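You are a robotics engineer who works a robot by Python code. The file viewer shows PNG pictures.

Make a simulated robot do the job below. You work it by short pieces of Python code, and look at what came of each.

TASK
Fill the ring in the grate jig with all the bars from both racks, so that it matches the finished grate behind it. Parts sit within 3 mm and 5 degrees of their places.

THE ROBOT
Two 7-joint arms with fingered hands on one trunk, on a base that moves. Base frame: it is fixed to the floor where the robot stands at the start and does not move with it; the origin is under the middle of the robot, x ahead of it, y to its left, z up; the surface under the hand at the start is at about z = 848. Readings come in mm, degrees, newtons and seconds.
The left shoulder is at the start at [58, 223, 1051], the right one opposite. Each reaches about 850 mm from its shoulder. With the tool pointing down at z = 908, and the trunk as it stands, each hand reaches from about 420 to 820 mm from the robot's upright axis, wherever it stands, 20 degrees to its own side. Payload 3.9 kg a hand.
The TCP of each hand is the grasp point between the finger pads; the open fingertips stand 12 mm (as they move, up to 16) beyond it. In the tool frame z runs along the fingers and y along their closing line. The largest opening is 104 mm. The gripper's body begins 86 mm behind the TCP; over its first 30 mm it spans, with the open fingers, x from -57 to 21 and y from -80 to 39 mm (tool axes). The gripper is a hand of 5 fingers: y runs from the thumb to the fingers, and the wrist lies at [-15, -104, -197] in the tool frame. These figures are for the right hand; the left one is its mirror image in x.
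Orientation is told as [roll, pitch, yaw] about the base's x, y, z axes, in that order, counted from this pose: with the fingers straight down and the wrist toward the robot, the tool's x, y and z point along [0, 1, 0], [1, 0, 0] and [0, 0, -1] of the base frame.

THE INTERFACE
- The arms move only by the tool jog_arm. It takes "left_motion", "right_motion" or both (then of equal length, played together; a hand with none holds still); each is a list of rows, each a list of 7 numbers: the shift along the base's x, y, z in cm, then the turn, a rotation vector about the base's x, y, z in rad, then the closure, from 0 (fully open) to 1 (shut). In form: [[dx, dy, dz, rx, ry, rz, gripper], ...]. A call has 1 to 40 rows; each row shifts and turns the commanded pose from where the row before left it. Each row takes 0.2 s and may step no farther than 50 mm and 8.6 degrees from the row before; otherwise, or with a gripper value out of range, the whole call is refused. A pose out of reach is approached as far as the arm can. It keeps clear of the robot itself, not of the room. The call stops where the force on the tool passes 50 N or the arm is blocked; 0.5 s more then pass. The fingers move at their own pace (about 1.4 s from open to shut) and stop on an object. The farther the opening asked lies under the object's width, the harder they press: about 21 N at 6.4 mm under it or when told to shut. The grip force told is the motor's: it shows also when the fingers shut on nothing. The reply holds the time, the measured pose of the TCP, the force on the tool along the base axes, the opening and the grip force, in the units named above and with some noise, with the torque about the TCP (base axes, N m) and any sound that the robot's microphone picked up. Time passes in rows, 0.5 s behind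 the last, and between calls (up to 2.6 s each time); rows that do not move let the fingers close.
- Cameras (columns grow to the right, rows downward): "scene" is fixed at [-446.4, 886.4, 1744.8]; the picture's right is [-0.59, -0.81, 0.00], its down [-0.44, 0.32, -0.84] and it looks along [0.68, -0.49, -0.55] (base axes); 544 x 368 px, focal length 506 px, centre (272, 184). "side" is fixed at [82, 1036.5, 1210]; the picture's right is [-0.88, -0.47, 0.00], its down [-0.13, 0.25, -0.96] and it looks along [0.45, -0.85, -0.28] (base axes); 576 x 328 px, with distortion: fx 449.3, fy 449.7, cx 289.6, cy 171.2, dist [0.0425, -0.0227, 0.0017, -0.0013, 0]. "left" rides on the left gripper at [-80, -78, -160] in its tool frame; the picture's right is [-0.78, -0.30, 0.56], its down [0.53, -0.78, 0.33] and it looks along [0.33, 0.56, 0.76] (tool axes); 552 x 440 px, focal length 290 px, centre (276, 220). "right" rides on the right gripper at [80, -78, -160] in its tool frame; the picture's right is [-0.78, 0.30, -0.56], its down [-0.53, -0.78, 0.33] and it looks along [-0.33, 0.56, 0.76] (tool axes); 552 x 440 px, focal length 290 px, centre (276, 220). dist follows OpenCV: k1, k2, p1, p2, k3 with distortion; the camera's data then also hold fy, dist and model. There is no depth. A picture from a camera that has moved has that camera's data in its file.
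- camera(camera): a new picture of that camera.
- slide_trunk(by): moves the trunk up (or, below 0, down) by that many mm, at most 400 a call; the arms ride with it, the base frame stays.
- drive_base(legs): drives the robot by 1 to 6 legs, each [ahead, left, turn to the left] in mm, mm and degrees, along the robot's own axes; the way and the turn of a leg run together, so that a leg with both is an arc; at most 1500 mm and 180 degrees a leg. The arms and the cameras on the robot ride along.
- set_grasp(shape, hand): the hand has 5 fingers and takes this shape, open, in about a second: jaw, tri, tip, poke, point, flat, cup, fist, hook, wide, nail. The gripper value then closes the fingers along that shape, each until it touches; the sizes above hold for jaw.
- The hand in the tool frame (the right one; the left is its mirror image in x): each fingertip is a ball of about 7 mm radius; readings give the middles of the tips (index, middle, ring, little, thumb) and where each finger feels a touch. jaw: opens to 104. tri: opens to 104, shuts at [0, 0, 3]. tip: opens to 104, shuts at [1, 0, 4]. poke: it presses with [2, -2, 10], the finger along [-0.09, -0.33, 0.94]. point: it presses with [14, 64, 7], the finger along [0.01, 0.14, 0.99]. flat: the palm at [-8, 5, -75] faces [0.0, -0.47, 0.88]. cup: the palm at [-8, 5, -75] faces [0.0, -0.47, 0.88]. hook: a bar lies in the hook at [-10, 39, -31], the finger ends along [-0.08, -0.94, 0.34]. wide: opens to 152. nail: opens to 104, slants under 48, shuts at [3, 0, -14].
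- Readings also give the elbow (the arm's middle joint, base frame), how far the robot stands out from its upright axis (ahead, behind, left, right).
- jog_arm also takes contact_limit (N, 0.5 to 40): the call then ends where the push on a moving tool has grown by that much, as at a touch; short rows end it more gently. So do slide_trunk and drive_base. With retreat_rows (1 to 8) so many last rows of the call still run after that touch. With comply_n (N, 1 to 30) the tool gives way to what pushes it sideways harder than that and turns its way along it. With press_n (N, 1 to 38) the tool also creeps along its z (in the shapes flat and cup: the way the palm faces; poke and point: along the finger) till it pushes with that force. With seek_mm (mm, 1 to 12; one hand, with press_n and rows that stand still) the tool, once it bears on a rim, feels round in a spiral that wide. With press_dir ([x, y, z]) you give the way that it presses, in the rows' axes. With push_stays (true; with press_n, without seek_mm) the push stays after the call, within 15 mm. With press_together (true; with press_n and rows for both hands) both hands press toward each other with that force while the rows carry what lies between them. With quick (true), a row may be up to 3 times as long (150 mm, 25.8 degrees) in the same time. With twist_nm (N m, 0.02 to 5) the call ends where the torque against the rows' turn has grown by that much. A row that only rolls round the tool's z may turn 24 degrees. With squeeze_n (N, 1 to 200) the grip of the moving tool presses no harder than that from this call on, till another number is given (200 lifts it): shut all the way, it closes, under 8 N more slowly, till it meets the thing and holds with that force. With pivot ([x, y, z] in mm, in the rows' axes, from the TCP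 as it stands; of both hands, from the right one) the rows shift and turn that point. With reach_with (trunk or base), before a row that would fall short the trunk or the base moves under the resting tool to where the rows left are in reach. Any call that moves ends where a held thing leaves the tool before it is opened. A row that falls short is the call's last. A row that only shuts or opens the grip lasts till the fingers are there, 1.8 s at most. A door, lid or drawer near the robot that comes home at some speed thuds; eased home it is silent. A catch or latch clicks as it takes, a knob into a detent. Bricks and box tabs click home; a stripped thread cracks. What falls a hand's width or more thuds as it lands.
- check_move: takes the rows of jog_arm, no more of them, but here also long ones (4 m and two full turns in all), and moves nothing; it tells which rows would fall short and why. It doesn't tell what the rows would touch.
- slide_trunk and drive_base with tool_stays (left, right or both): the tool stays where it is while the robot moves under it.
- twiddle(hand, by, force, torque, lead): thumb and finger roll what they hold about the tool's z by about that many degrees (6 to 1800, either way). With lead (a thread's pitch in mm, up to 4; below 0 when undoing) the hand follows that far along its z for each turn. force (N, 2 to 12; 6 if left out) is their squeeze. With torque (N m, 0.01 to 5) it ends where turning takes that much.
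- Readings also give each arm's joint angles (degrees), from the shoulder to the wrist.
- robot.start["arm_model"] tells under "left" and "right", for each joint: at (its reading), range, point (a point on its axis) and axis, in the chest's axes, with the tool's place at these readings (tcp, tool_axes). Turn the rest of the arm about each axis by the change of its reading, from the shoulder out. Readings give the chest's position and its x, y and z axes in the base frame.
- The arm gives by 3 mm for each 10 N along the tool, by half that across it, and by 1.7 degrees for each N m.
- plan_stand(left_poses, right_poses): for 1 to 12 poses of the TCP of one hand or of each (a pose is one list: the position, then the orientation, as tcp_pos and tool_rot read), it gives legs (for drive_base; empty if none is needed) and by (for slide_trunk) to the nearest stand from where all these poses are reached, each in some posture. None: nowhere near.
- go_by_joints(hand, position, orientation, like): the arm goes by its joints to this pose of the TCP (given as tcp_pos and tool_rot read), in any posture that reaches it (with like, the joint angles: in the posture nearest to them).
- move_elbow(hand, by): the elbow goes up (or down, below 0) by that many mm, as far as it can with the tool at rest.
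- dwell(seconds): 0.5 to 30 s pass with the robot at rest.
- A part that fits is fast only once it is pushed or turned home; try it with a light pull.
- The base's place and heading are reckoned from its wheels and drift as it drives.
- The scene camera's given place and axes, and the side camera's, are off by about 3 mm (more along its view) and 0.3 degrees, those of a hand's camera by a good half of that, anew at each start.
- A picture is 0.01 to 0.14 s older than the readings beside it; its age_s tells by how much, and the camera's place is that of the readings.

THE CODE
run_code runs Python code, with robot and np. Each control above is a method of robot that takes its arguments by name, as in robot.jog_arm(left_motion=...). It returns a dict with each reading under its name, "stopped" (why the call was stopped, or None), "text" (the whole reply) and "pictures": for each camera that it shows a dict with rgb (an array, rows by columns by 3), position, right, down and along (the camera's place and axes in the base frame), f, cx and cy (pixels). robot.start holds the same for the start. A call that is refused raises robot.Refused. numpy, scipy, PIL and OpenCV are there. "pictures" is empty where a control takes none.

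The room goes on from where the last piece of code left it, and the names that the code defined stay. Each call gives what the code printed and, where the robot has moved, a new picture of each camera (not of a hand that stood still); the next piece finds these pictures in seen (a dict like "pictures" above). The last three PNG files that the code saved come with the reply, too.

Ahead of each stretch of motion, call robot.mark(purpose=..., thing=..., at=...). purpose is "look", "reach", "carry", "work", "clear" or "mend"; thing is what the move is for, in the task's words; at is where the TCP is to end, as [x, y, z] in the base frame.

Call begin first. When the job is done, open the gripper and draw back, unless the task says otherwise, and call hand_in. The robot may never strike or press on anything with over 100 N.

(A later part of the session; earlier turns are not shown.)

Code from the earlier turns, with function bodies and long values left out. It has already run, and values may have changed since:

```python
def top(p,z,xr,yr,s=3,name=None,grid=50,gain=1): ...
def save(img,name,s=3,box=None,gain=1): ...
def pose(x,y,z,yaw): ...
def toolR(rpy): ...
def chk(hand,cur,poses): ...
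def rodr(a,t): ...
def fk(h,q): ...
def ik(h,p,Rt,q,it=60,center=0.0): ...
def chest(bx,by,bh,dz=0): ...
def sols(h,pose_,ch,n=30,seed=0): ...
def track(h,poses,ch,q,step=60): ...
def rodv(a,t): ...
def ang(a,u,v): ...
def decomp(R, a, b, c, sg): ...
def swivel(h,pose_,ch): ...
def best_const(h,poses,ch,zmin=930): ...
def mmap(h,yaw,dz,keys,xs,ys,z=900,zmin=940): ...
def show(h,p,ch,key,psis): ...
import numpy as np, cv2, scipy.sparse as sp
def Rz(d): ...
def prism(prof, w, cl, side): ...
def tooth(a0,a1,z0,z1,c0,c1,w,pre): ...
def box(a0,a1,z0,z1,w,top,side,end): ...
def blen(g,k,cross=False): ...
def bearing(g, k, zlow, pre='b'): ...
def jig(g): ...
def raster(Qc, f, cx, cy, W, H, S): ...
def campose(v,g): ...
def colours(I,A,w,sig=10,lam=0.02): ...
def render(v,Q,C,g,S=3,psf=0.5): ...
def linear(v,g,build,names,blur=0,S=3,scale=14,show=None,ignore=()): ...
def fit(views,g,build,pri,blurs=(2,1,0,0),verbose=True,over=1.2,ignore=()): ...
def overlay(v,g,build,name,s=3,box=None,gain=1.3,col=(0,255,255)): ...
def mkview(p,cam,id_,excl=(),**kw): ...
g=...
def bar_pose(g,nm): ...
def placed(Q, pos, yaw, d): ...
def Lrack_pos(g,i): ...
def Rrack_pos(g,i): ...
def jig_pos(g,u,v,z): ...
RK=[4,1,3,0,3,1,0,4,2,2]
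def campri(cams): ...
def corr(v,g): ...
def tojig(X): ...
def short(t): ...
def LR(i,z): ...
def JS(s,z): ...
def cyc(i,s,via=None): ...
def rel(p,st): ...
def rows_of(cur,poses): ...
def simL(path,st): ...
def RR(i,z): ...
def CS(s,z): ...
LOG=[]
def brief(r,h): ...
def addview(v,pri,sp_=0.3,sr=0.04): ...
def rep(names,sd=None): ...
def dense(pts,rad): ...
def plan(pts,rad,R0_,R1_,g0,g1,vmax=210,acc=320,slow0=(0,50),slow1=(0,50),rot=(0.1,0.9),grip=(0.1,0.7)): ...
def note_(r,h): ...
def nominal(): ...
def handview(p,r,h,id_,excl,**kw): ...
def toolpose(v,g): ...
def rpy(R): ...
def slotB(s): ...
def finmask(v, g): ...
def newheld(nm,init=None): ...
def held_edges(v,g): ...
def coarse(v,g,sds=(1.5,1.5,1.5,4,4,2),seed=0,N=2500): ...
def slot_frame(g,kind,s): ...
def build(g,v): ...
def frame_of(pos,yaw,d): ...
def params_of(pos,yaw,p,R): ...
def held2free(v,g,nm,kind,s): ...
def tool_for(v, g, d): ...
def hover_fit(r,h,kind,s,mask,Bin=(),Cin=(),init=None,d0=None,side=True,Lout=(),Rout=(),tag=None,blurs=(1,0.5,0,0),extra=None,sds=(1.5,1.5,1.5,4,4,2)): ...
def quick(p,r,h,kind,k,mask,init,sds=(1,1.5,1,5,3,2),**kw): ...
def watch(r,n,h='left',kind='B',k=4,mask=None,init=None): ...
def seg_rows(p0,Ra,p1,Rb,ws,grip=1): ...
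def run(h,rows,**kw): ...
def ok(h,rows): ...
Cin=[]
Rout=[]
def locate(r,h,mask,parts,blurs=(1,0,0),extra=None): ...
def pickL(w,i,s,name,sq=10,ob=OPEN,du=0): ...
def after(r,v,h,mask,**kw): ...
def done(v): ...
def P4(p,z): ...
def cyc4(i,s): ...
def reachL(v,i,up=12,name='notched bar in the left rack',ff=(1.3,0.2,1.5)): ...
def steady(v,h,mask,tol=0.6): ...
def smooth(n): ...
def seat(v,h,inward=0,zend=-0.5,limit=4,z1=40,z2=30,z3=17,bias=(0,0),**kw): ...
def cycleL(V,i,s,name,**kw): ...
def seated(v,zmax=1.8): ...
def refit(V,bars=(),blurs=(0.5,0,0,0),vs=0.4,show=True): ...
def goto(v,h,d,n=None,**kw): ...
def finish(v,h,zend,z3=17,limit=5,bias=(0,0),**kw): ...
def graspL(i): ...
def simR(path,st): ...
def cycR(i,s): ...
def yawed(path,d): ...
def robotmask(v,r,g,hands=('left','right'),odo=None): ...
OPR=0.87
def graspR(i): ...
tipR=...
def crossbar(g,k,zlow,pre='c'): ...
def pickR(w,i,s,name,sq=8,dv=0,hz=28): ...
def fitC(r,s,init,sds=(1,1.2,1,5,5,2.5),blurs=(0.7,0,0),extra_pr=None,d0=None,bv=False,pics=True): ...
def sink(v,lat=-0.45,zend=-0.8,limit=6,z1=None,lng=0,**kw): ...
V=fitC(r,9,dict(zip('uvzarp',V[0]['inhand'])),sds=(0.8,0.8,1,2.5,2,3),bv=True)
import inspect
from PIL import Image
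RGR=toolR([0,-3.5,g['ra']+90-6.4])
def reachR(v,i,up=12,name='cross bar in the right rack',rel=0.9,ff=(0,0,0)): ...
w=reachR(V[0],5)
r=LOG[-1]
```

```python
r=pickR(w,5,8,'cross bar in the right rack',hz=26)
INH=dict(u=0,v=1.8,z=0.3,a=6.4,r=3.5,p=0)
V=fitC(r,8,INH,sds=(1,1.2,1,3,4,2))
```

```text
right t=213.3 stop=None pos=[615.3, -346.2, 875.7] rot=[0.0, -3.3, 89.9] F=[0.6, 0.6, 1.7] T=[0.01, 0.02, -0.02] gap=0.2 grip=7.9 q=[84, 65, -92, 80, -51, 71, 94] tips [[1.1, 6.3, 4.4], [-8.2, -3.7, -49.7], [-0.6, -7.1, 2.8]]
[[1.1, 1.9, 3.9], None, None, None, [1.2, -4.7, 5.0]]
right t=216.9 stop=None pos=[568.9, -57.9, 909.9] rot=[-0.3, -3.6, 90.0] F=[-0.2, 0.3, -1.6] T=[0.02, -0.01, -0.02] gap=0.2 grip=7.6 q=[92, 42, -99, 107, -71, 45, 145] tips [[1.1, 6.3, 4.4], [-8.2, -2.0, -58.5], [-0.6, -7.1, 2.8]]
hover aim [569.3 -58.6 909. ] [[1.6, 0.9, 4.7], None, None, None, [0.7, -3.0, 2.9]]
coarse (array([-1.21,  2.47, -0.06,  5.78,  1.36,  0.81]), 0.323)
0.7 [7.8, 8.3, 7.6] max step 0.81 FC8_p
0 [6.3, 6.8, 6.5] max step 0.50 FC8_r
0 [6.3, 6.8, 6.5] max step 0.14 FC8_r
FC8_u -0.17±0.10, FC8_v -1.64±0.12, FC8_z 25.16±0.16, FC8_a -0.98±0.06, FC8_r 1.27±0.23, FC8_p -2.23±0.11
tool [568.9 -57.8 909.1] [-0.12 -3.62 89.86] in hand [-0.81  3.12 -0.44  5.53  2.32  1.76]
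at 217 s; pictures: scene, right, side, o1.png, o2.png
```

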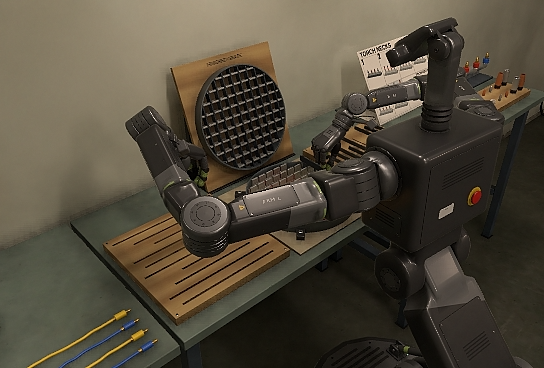

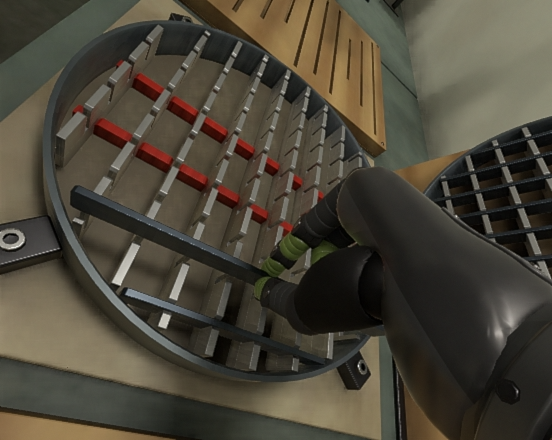

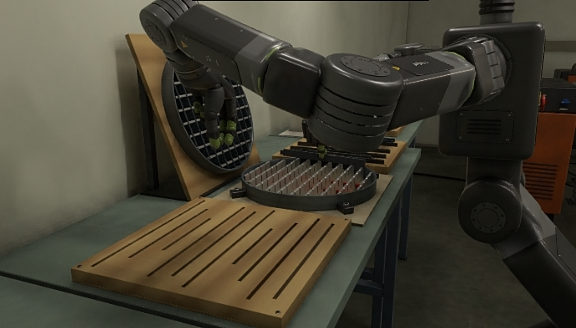

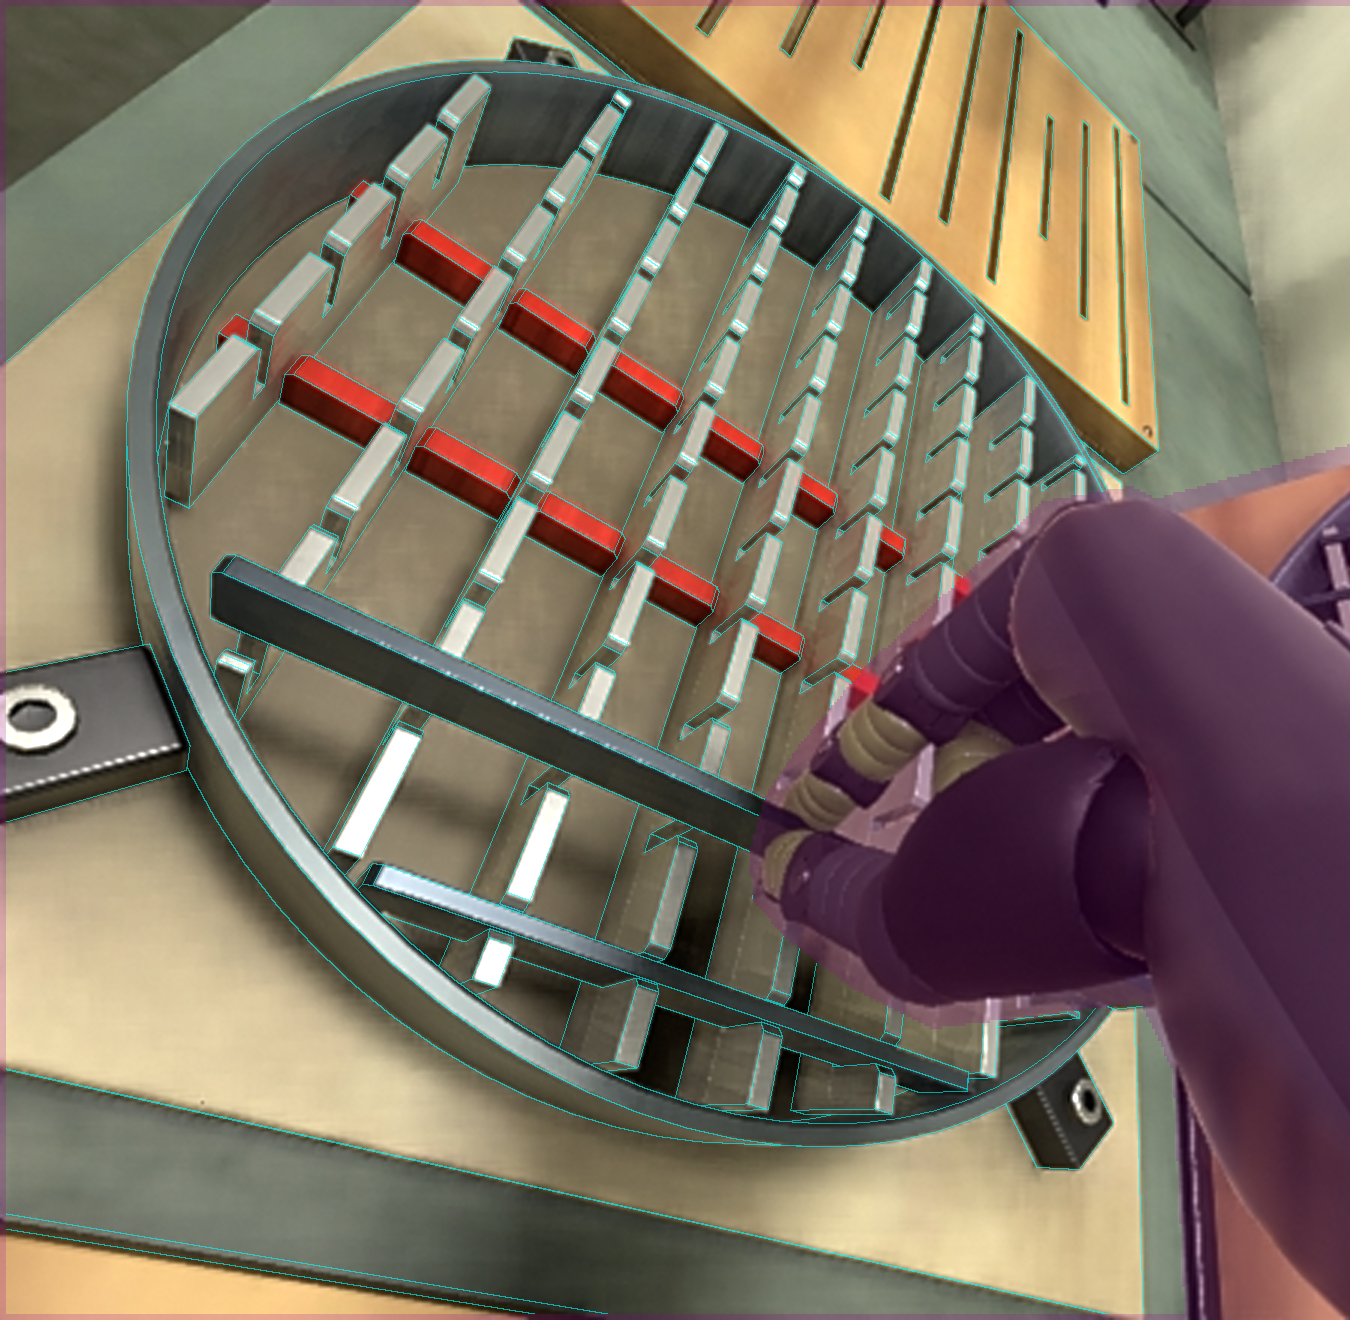

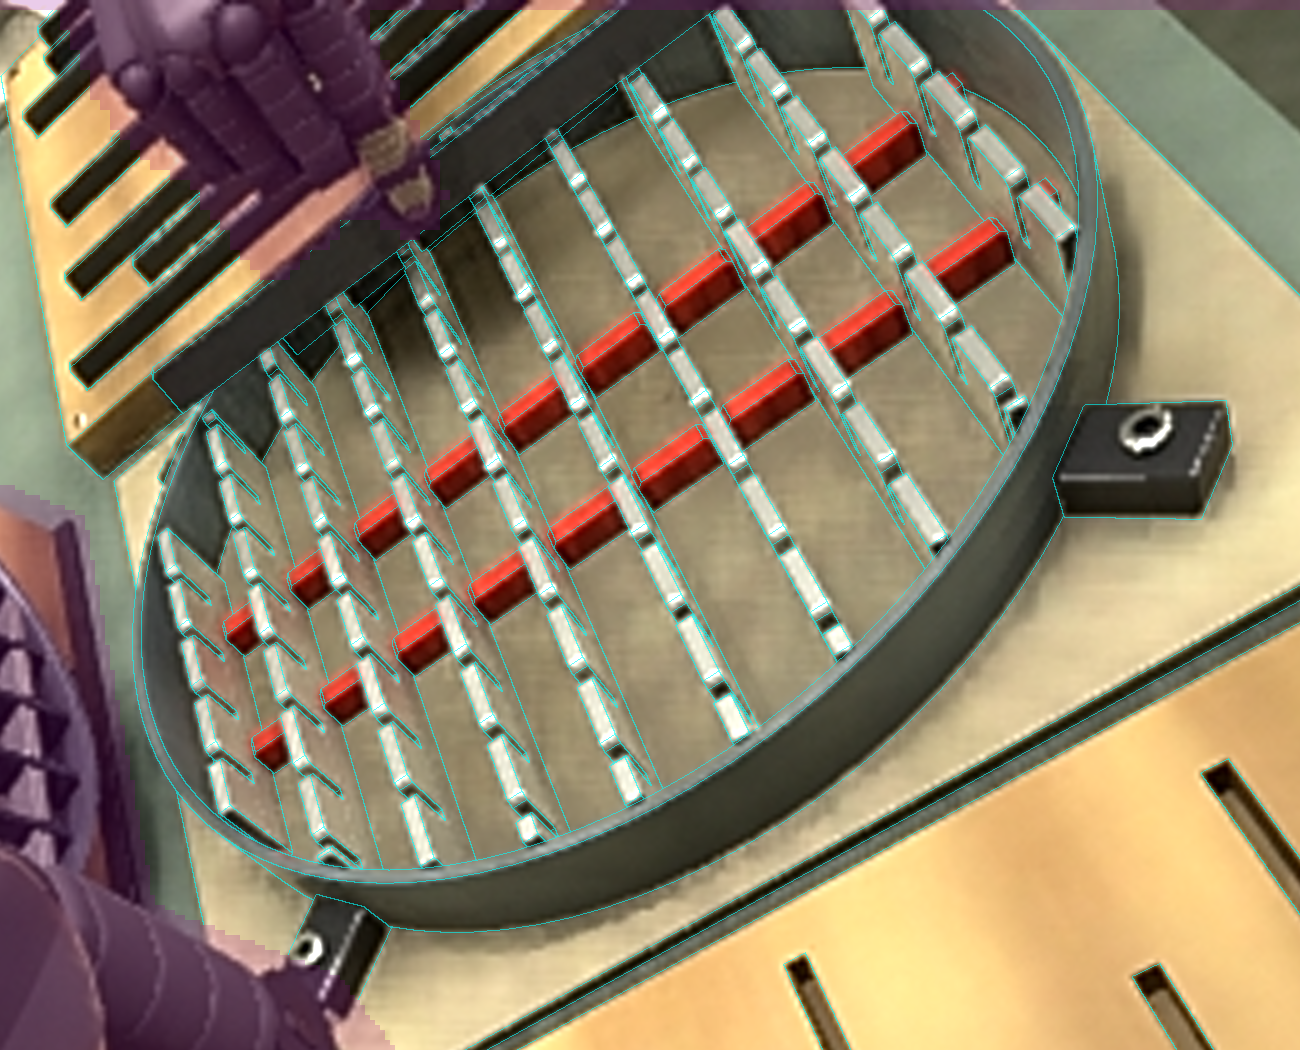

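```python
r=goto(V[0],'right',[-0.45,0,23,0,0,0],n=4)
V=fitC(r,8,None,d0=[-0.45,0,23,0,0,0])
```

```text
right t=218.2 stop=None pos=[569.6, -58.0, 906.2] rot=[2.1, -2.2, 90.5] F=[0.4, -0.8, -1.7] T=[0.0, 0.0, -0.01] gap=0.2 grip=8.0 q=[92, 40, -99, 105, -69, 48, 144] tips [[1.1, 6.3, 4.4], [-8.2, -2.0, -58.5], [-0.6, -7.1, 2.8]]
0.7 [7.7, 8.6, 7.6] max step 0.58 FC8_z
0 [6.1, 7.1, 6.5] max step 0.56 FC8_r
0 [6.0, 7.0, 6.5] max step 0.20 FC8_r
FC8_u -0.72±0.12, FC8_v 0.11±0.13, FC8_z 22.26±0.18, FC8_a 0.19±0.08, FC8_r 0.02±0.24, FC8_p 0.53±0.15
tool [570.5 -57.1 906.3] [ 2.15 -2.11 90.46] in hand [-0.72  2.97 -0.65  5.94  2.3   1.39]
at 218 s; pictures: scene, side, o1.png, o2.png
```

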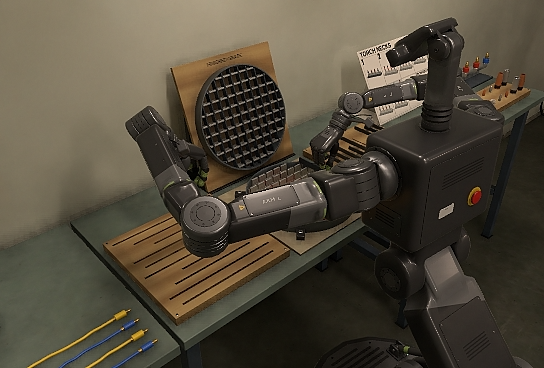

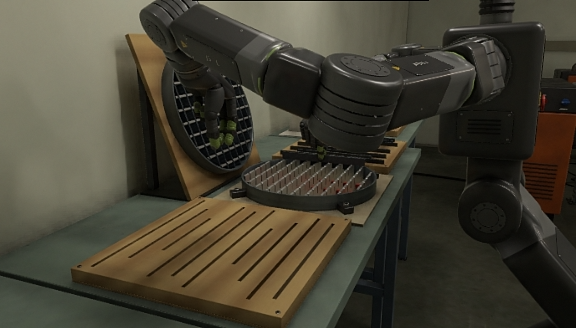

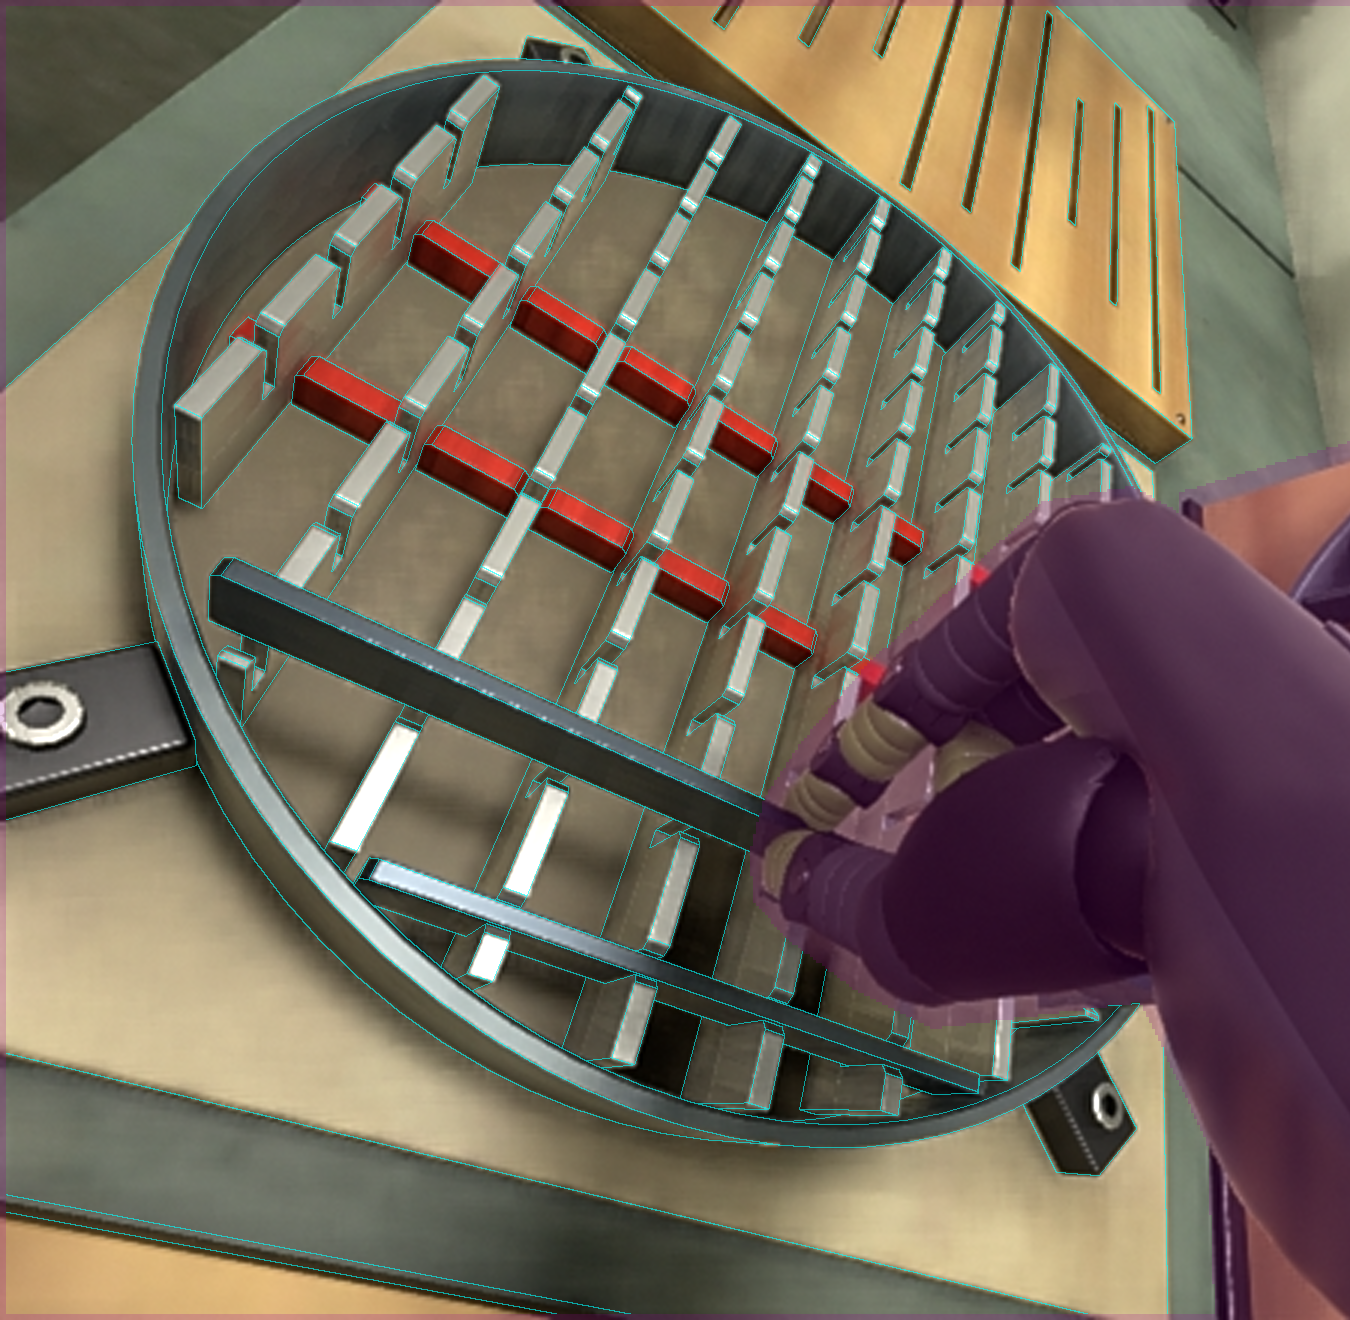

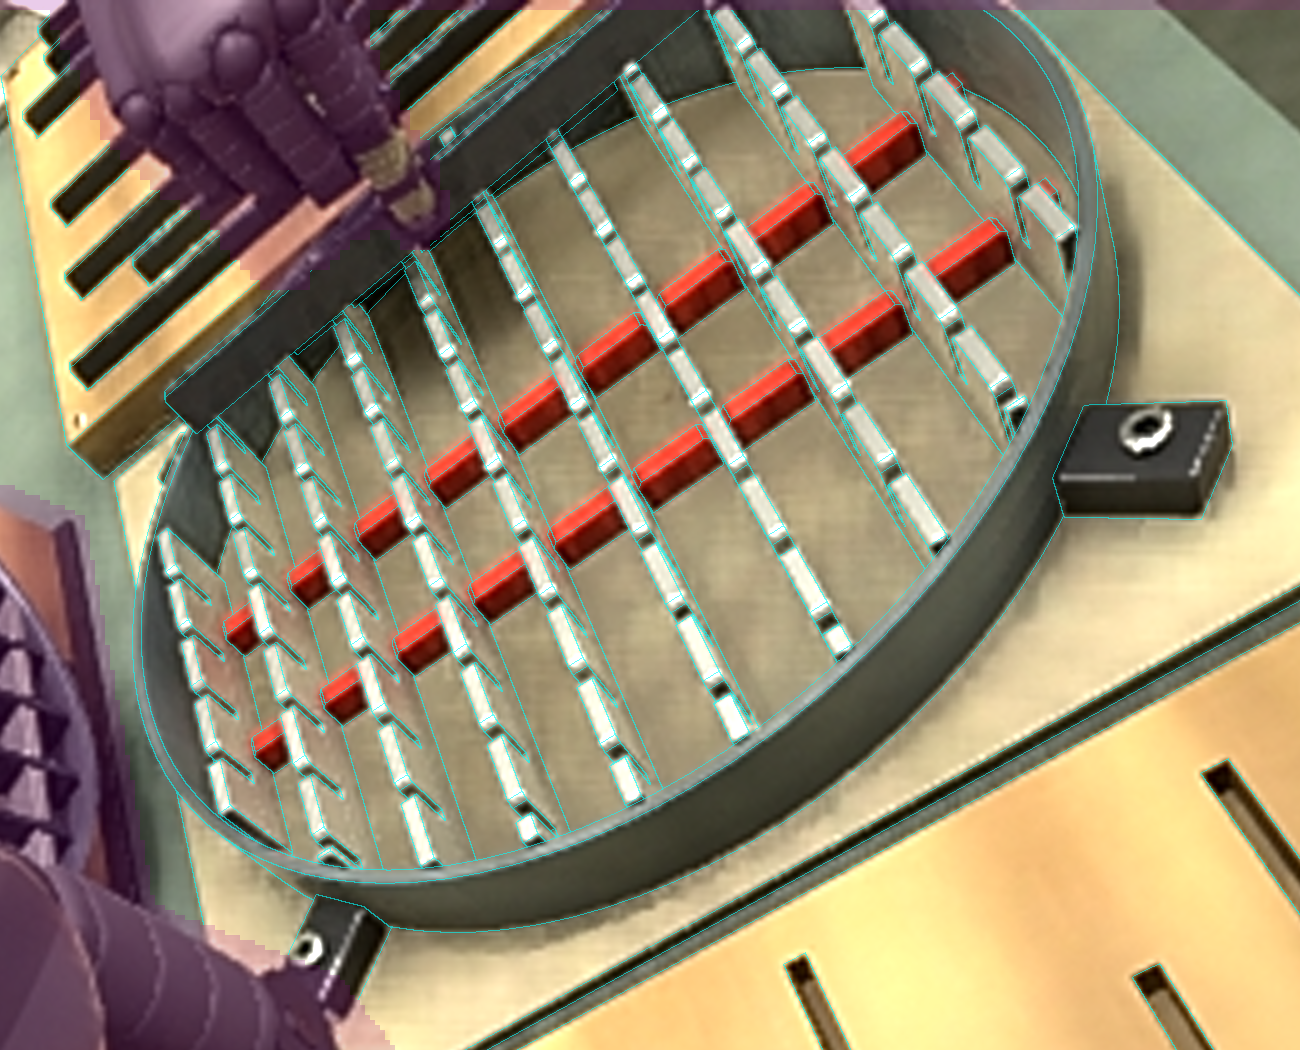

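```python
r=sink(V[0]); print(r.get('right_touch'))
zz=g['FC8_z']-(toolpose(V[0],g)[0][2]-r['right_tcp_pos'][2]); print(zz)
V=fitC(r,8,None,d0=[-0.45,0,max(zz,0),0,0,0]); seated(V[0])
```

```text
right t=220.5 stop=None pos=[568.7, -59.0, 883.4] rot=[1.4, -2.2, 90.6] F=[0.0, 1.1, -0.6] T=[0.01, 0.02, 0.01] gap=0.2 grip=7.5 q=[90, 40, -100, 104, -72, 46, 143] tips [[1.1, 6.3, 4.4], [-8.2, -2.0, -58.5], [-0.6, -7.1, 2.8]]
aim [570.4 -57.4 883.3] [ 1.6 -2.1 90.3]
[[0.5, 1.8, 4.3], None, None, None, [0.1, -1.6, 4.2]]
-0.6389475380554543
0.7 [8.4, 8.7, 7.6] max step 0.51 FC8_v
0 [6.4, 7.2, 6.5] max step 0.68 FC8_r
0 [6.3, 7.1, 6.5] max step 0.36 FC8_r
FC8_u -0.29±0.12, FC8_v -0.54±0.13, FC8_z -0.26±0.15, FC8_a 0.17±0.09, FC8_r 0.41±0.30, FC8_p -0.13±0.12
tool [569.5 -57.8 883.7] [ 1.42 -2.07 90.48] in hand [-0.53  2.64 -0.52  5.92  1.8   1.33]
SEATED [-0.29 -0.54 -0.26  0.17  0.41 -0.13]
at 221 s; pictures: scene, right, side, o1.png, o2.png
```

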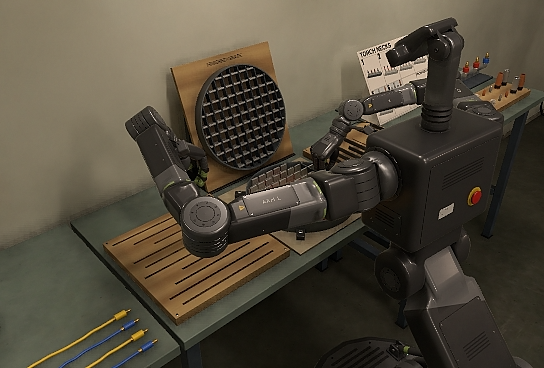

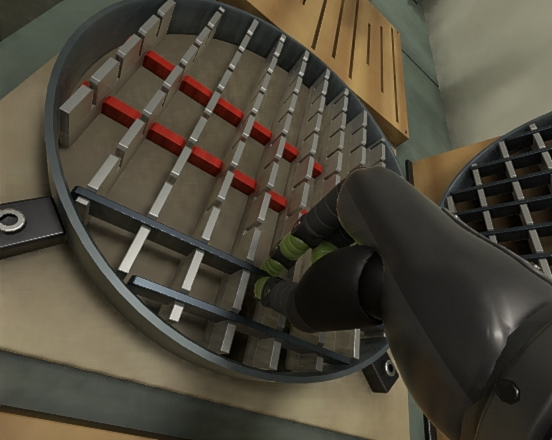

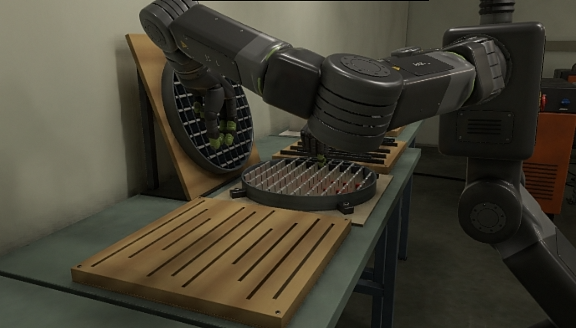

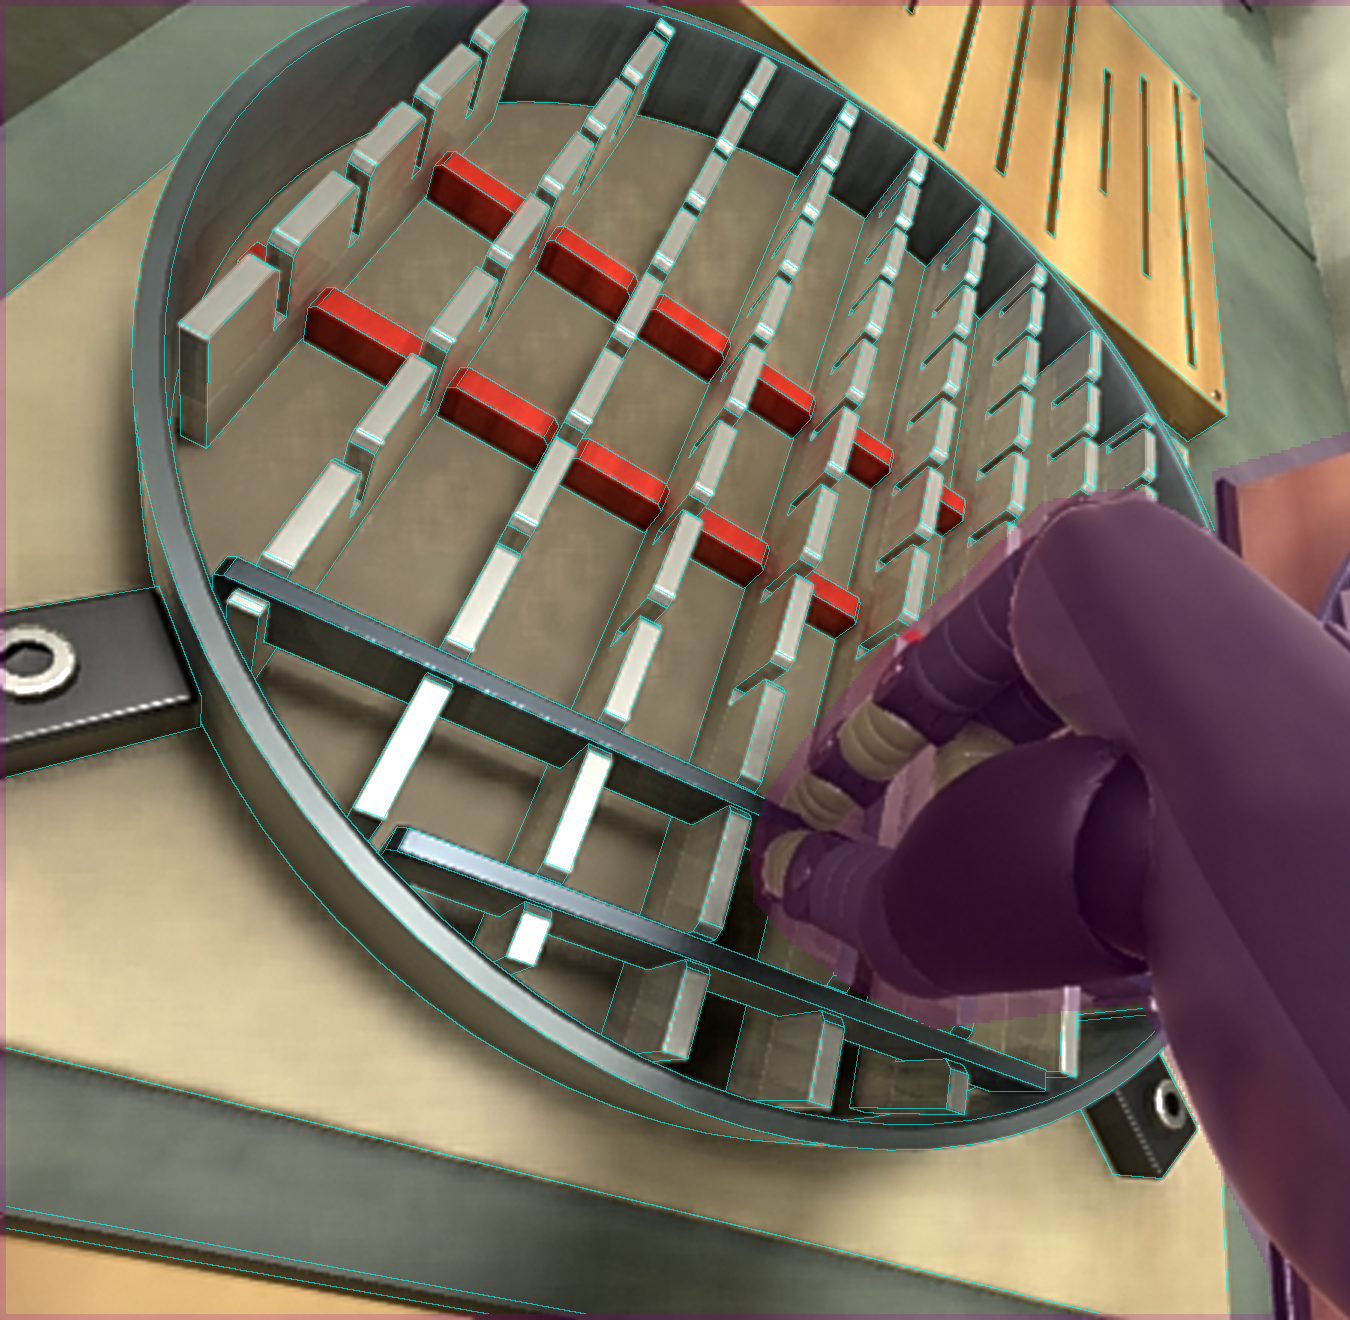

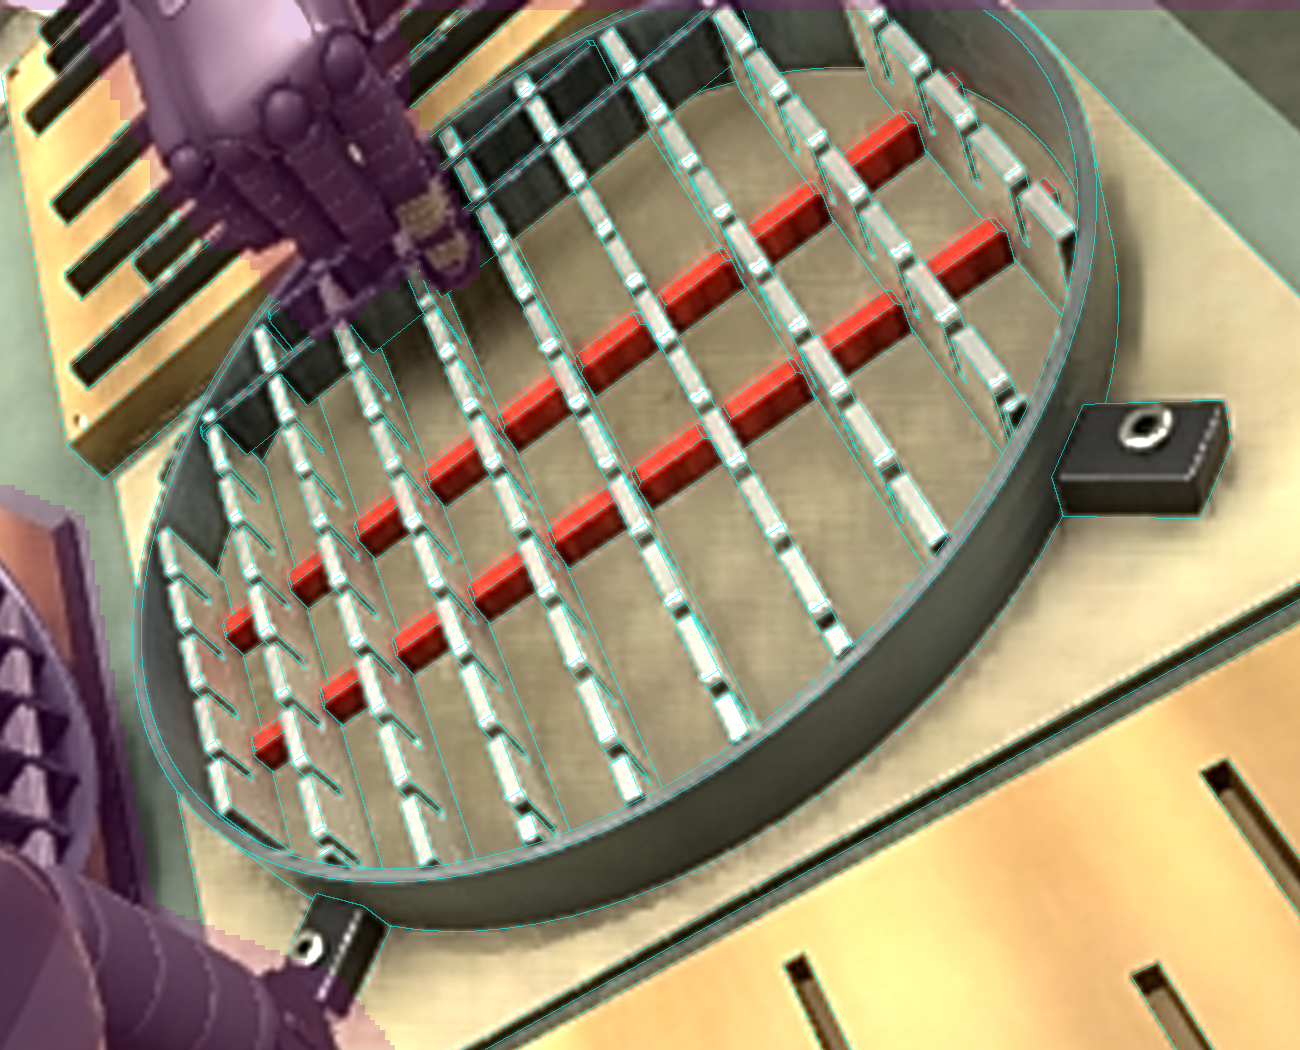

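```python
done(V[0]); GX=-0.1; RGR=toolR([0,-3.0,g['ra']+90-6.1])
w=reachR(V[0],9,rel=OPR)
overlay(w,g,build,'o3.png',2,(0,0,552,440),gain=1.5)
e=toolpose(w,g)[0]-graspR(9)-[0,0,12]
if np.abs(e).max()<3:
    r=pickR(w,9,7,'cross bar in the right rack',hz=27)
    INH=dict(u=-0.4,v=1.2,z=0,a=6.0,r=2.8,p=0)
    V=fitC(r,7,INH,sds=(1,1.2,1,3,4,2))
```

```text
right t=222.0 stop=None pos=[569.0, -59.2, 883.6] rot=[1.4, -2.2, 90.5] F=[0.2, 0.0, 0.6] T=[-0.03, -0.02, 0.03] gap=12.6 grip=0.2 q=[90, 40, -100, 104, -72, 46, 143] tips [[0.1, 13.9, 3.8], [-8.1, -4.3, -50.7], [-0.3, -14.2, 3.0]]
right t=226.6 stop=None pos=[628.9, -482.2, 889.0] rot=[0.0, -3.0, 90.2] F=[-0.1, -0.2, -0.4] T=[0.0, 0.02, 0.02] gap=12.6 grip=0.0 q=[82, 61, -88, 48, -50, 91, 74] tips [[0.1, 13.9, 3.8], [-9.3, -3.8, -47.0], [-0.3, -14.2, 3.0]]
1 [9.9] max step 0.83 v87.0
0 [5.9] max step 0.09 v87.2
0 [5.8] max step 0.13 v87.2
error [ 1.44 -1.33  0.69] [ 0.04  0.16 -0.05]
right t=228.6 stop=None pos=[626.6, -479.8, 877.0] rot=[0.0, -2.7, 90.0] F=[-0.2, -2.4, 2.2] T=[-0.07, 0.01, -0.03] gap=1.0 grip=8.2 q=[80, 60, -88, 48, -50, 90, 74] tips [[2.3, 7.3, 3.7], [-9.3, -3.9, -50.2], [0.2, -7.3, 3.3]]
[[0.8, 2.4, 3.4], None, None, None, [2.3, -5.1, 6.7]]
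right t=234.0 stop=None pos=[562.3, -25.4, 909.4] rot=[-0.2, -3.2, 90.1] F=[-0.2, 0.5, -2.2] T=[0.0, 0.01, -0.04] gap=0.7 grip=8.2 q=[93, 37, -100, 107, -74, 44, 151] tips [[0.8, 6.4, 3.8], [-8.8, -1.7, -58.1], [0.2, -7.3, 3.3]]
hover aim [563.9 -26.8 910. ] [[1.2, 2.9, 4.1], None, None, None, [1.1, -1.7, 3.4]]
coarse (array([0.3 , 1.41, 0.94, 5.47, 3.79, 0.35]), 0.277)
0.7 [8.0, 8.4, 7.6] max step 1.01 FC7_p
0 [6.3, 6.9, 6.5] max step 0.37 FC7_r
0 [6.3, 6.8, 6.5] max step 0.15 FC7_z
FC7_u -2.82±0.11, FC7_v -1.02±0.18, FC7_z 25.85±0.14, FC7_a -0.13±0.06, FC7_r -1.74±0.23, FC7_p 0.47±0.09
tool [563.2 -24.9 909.1] [-9.000e-02 -3.160e+00  9.008e+01] in hand [ 0.83  0.49  0.13  6.    4.86 -0.89]
at 234 s; pictures: scene, right, side, o3.png, o1.png, o2.png
```

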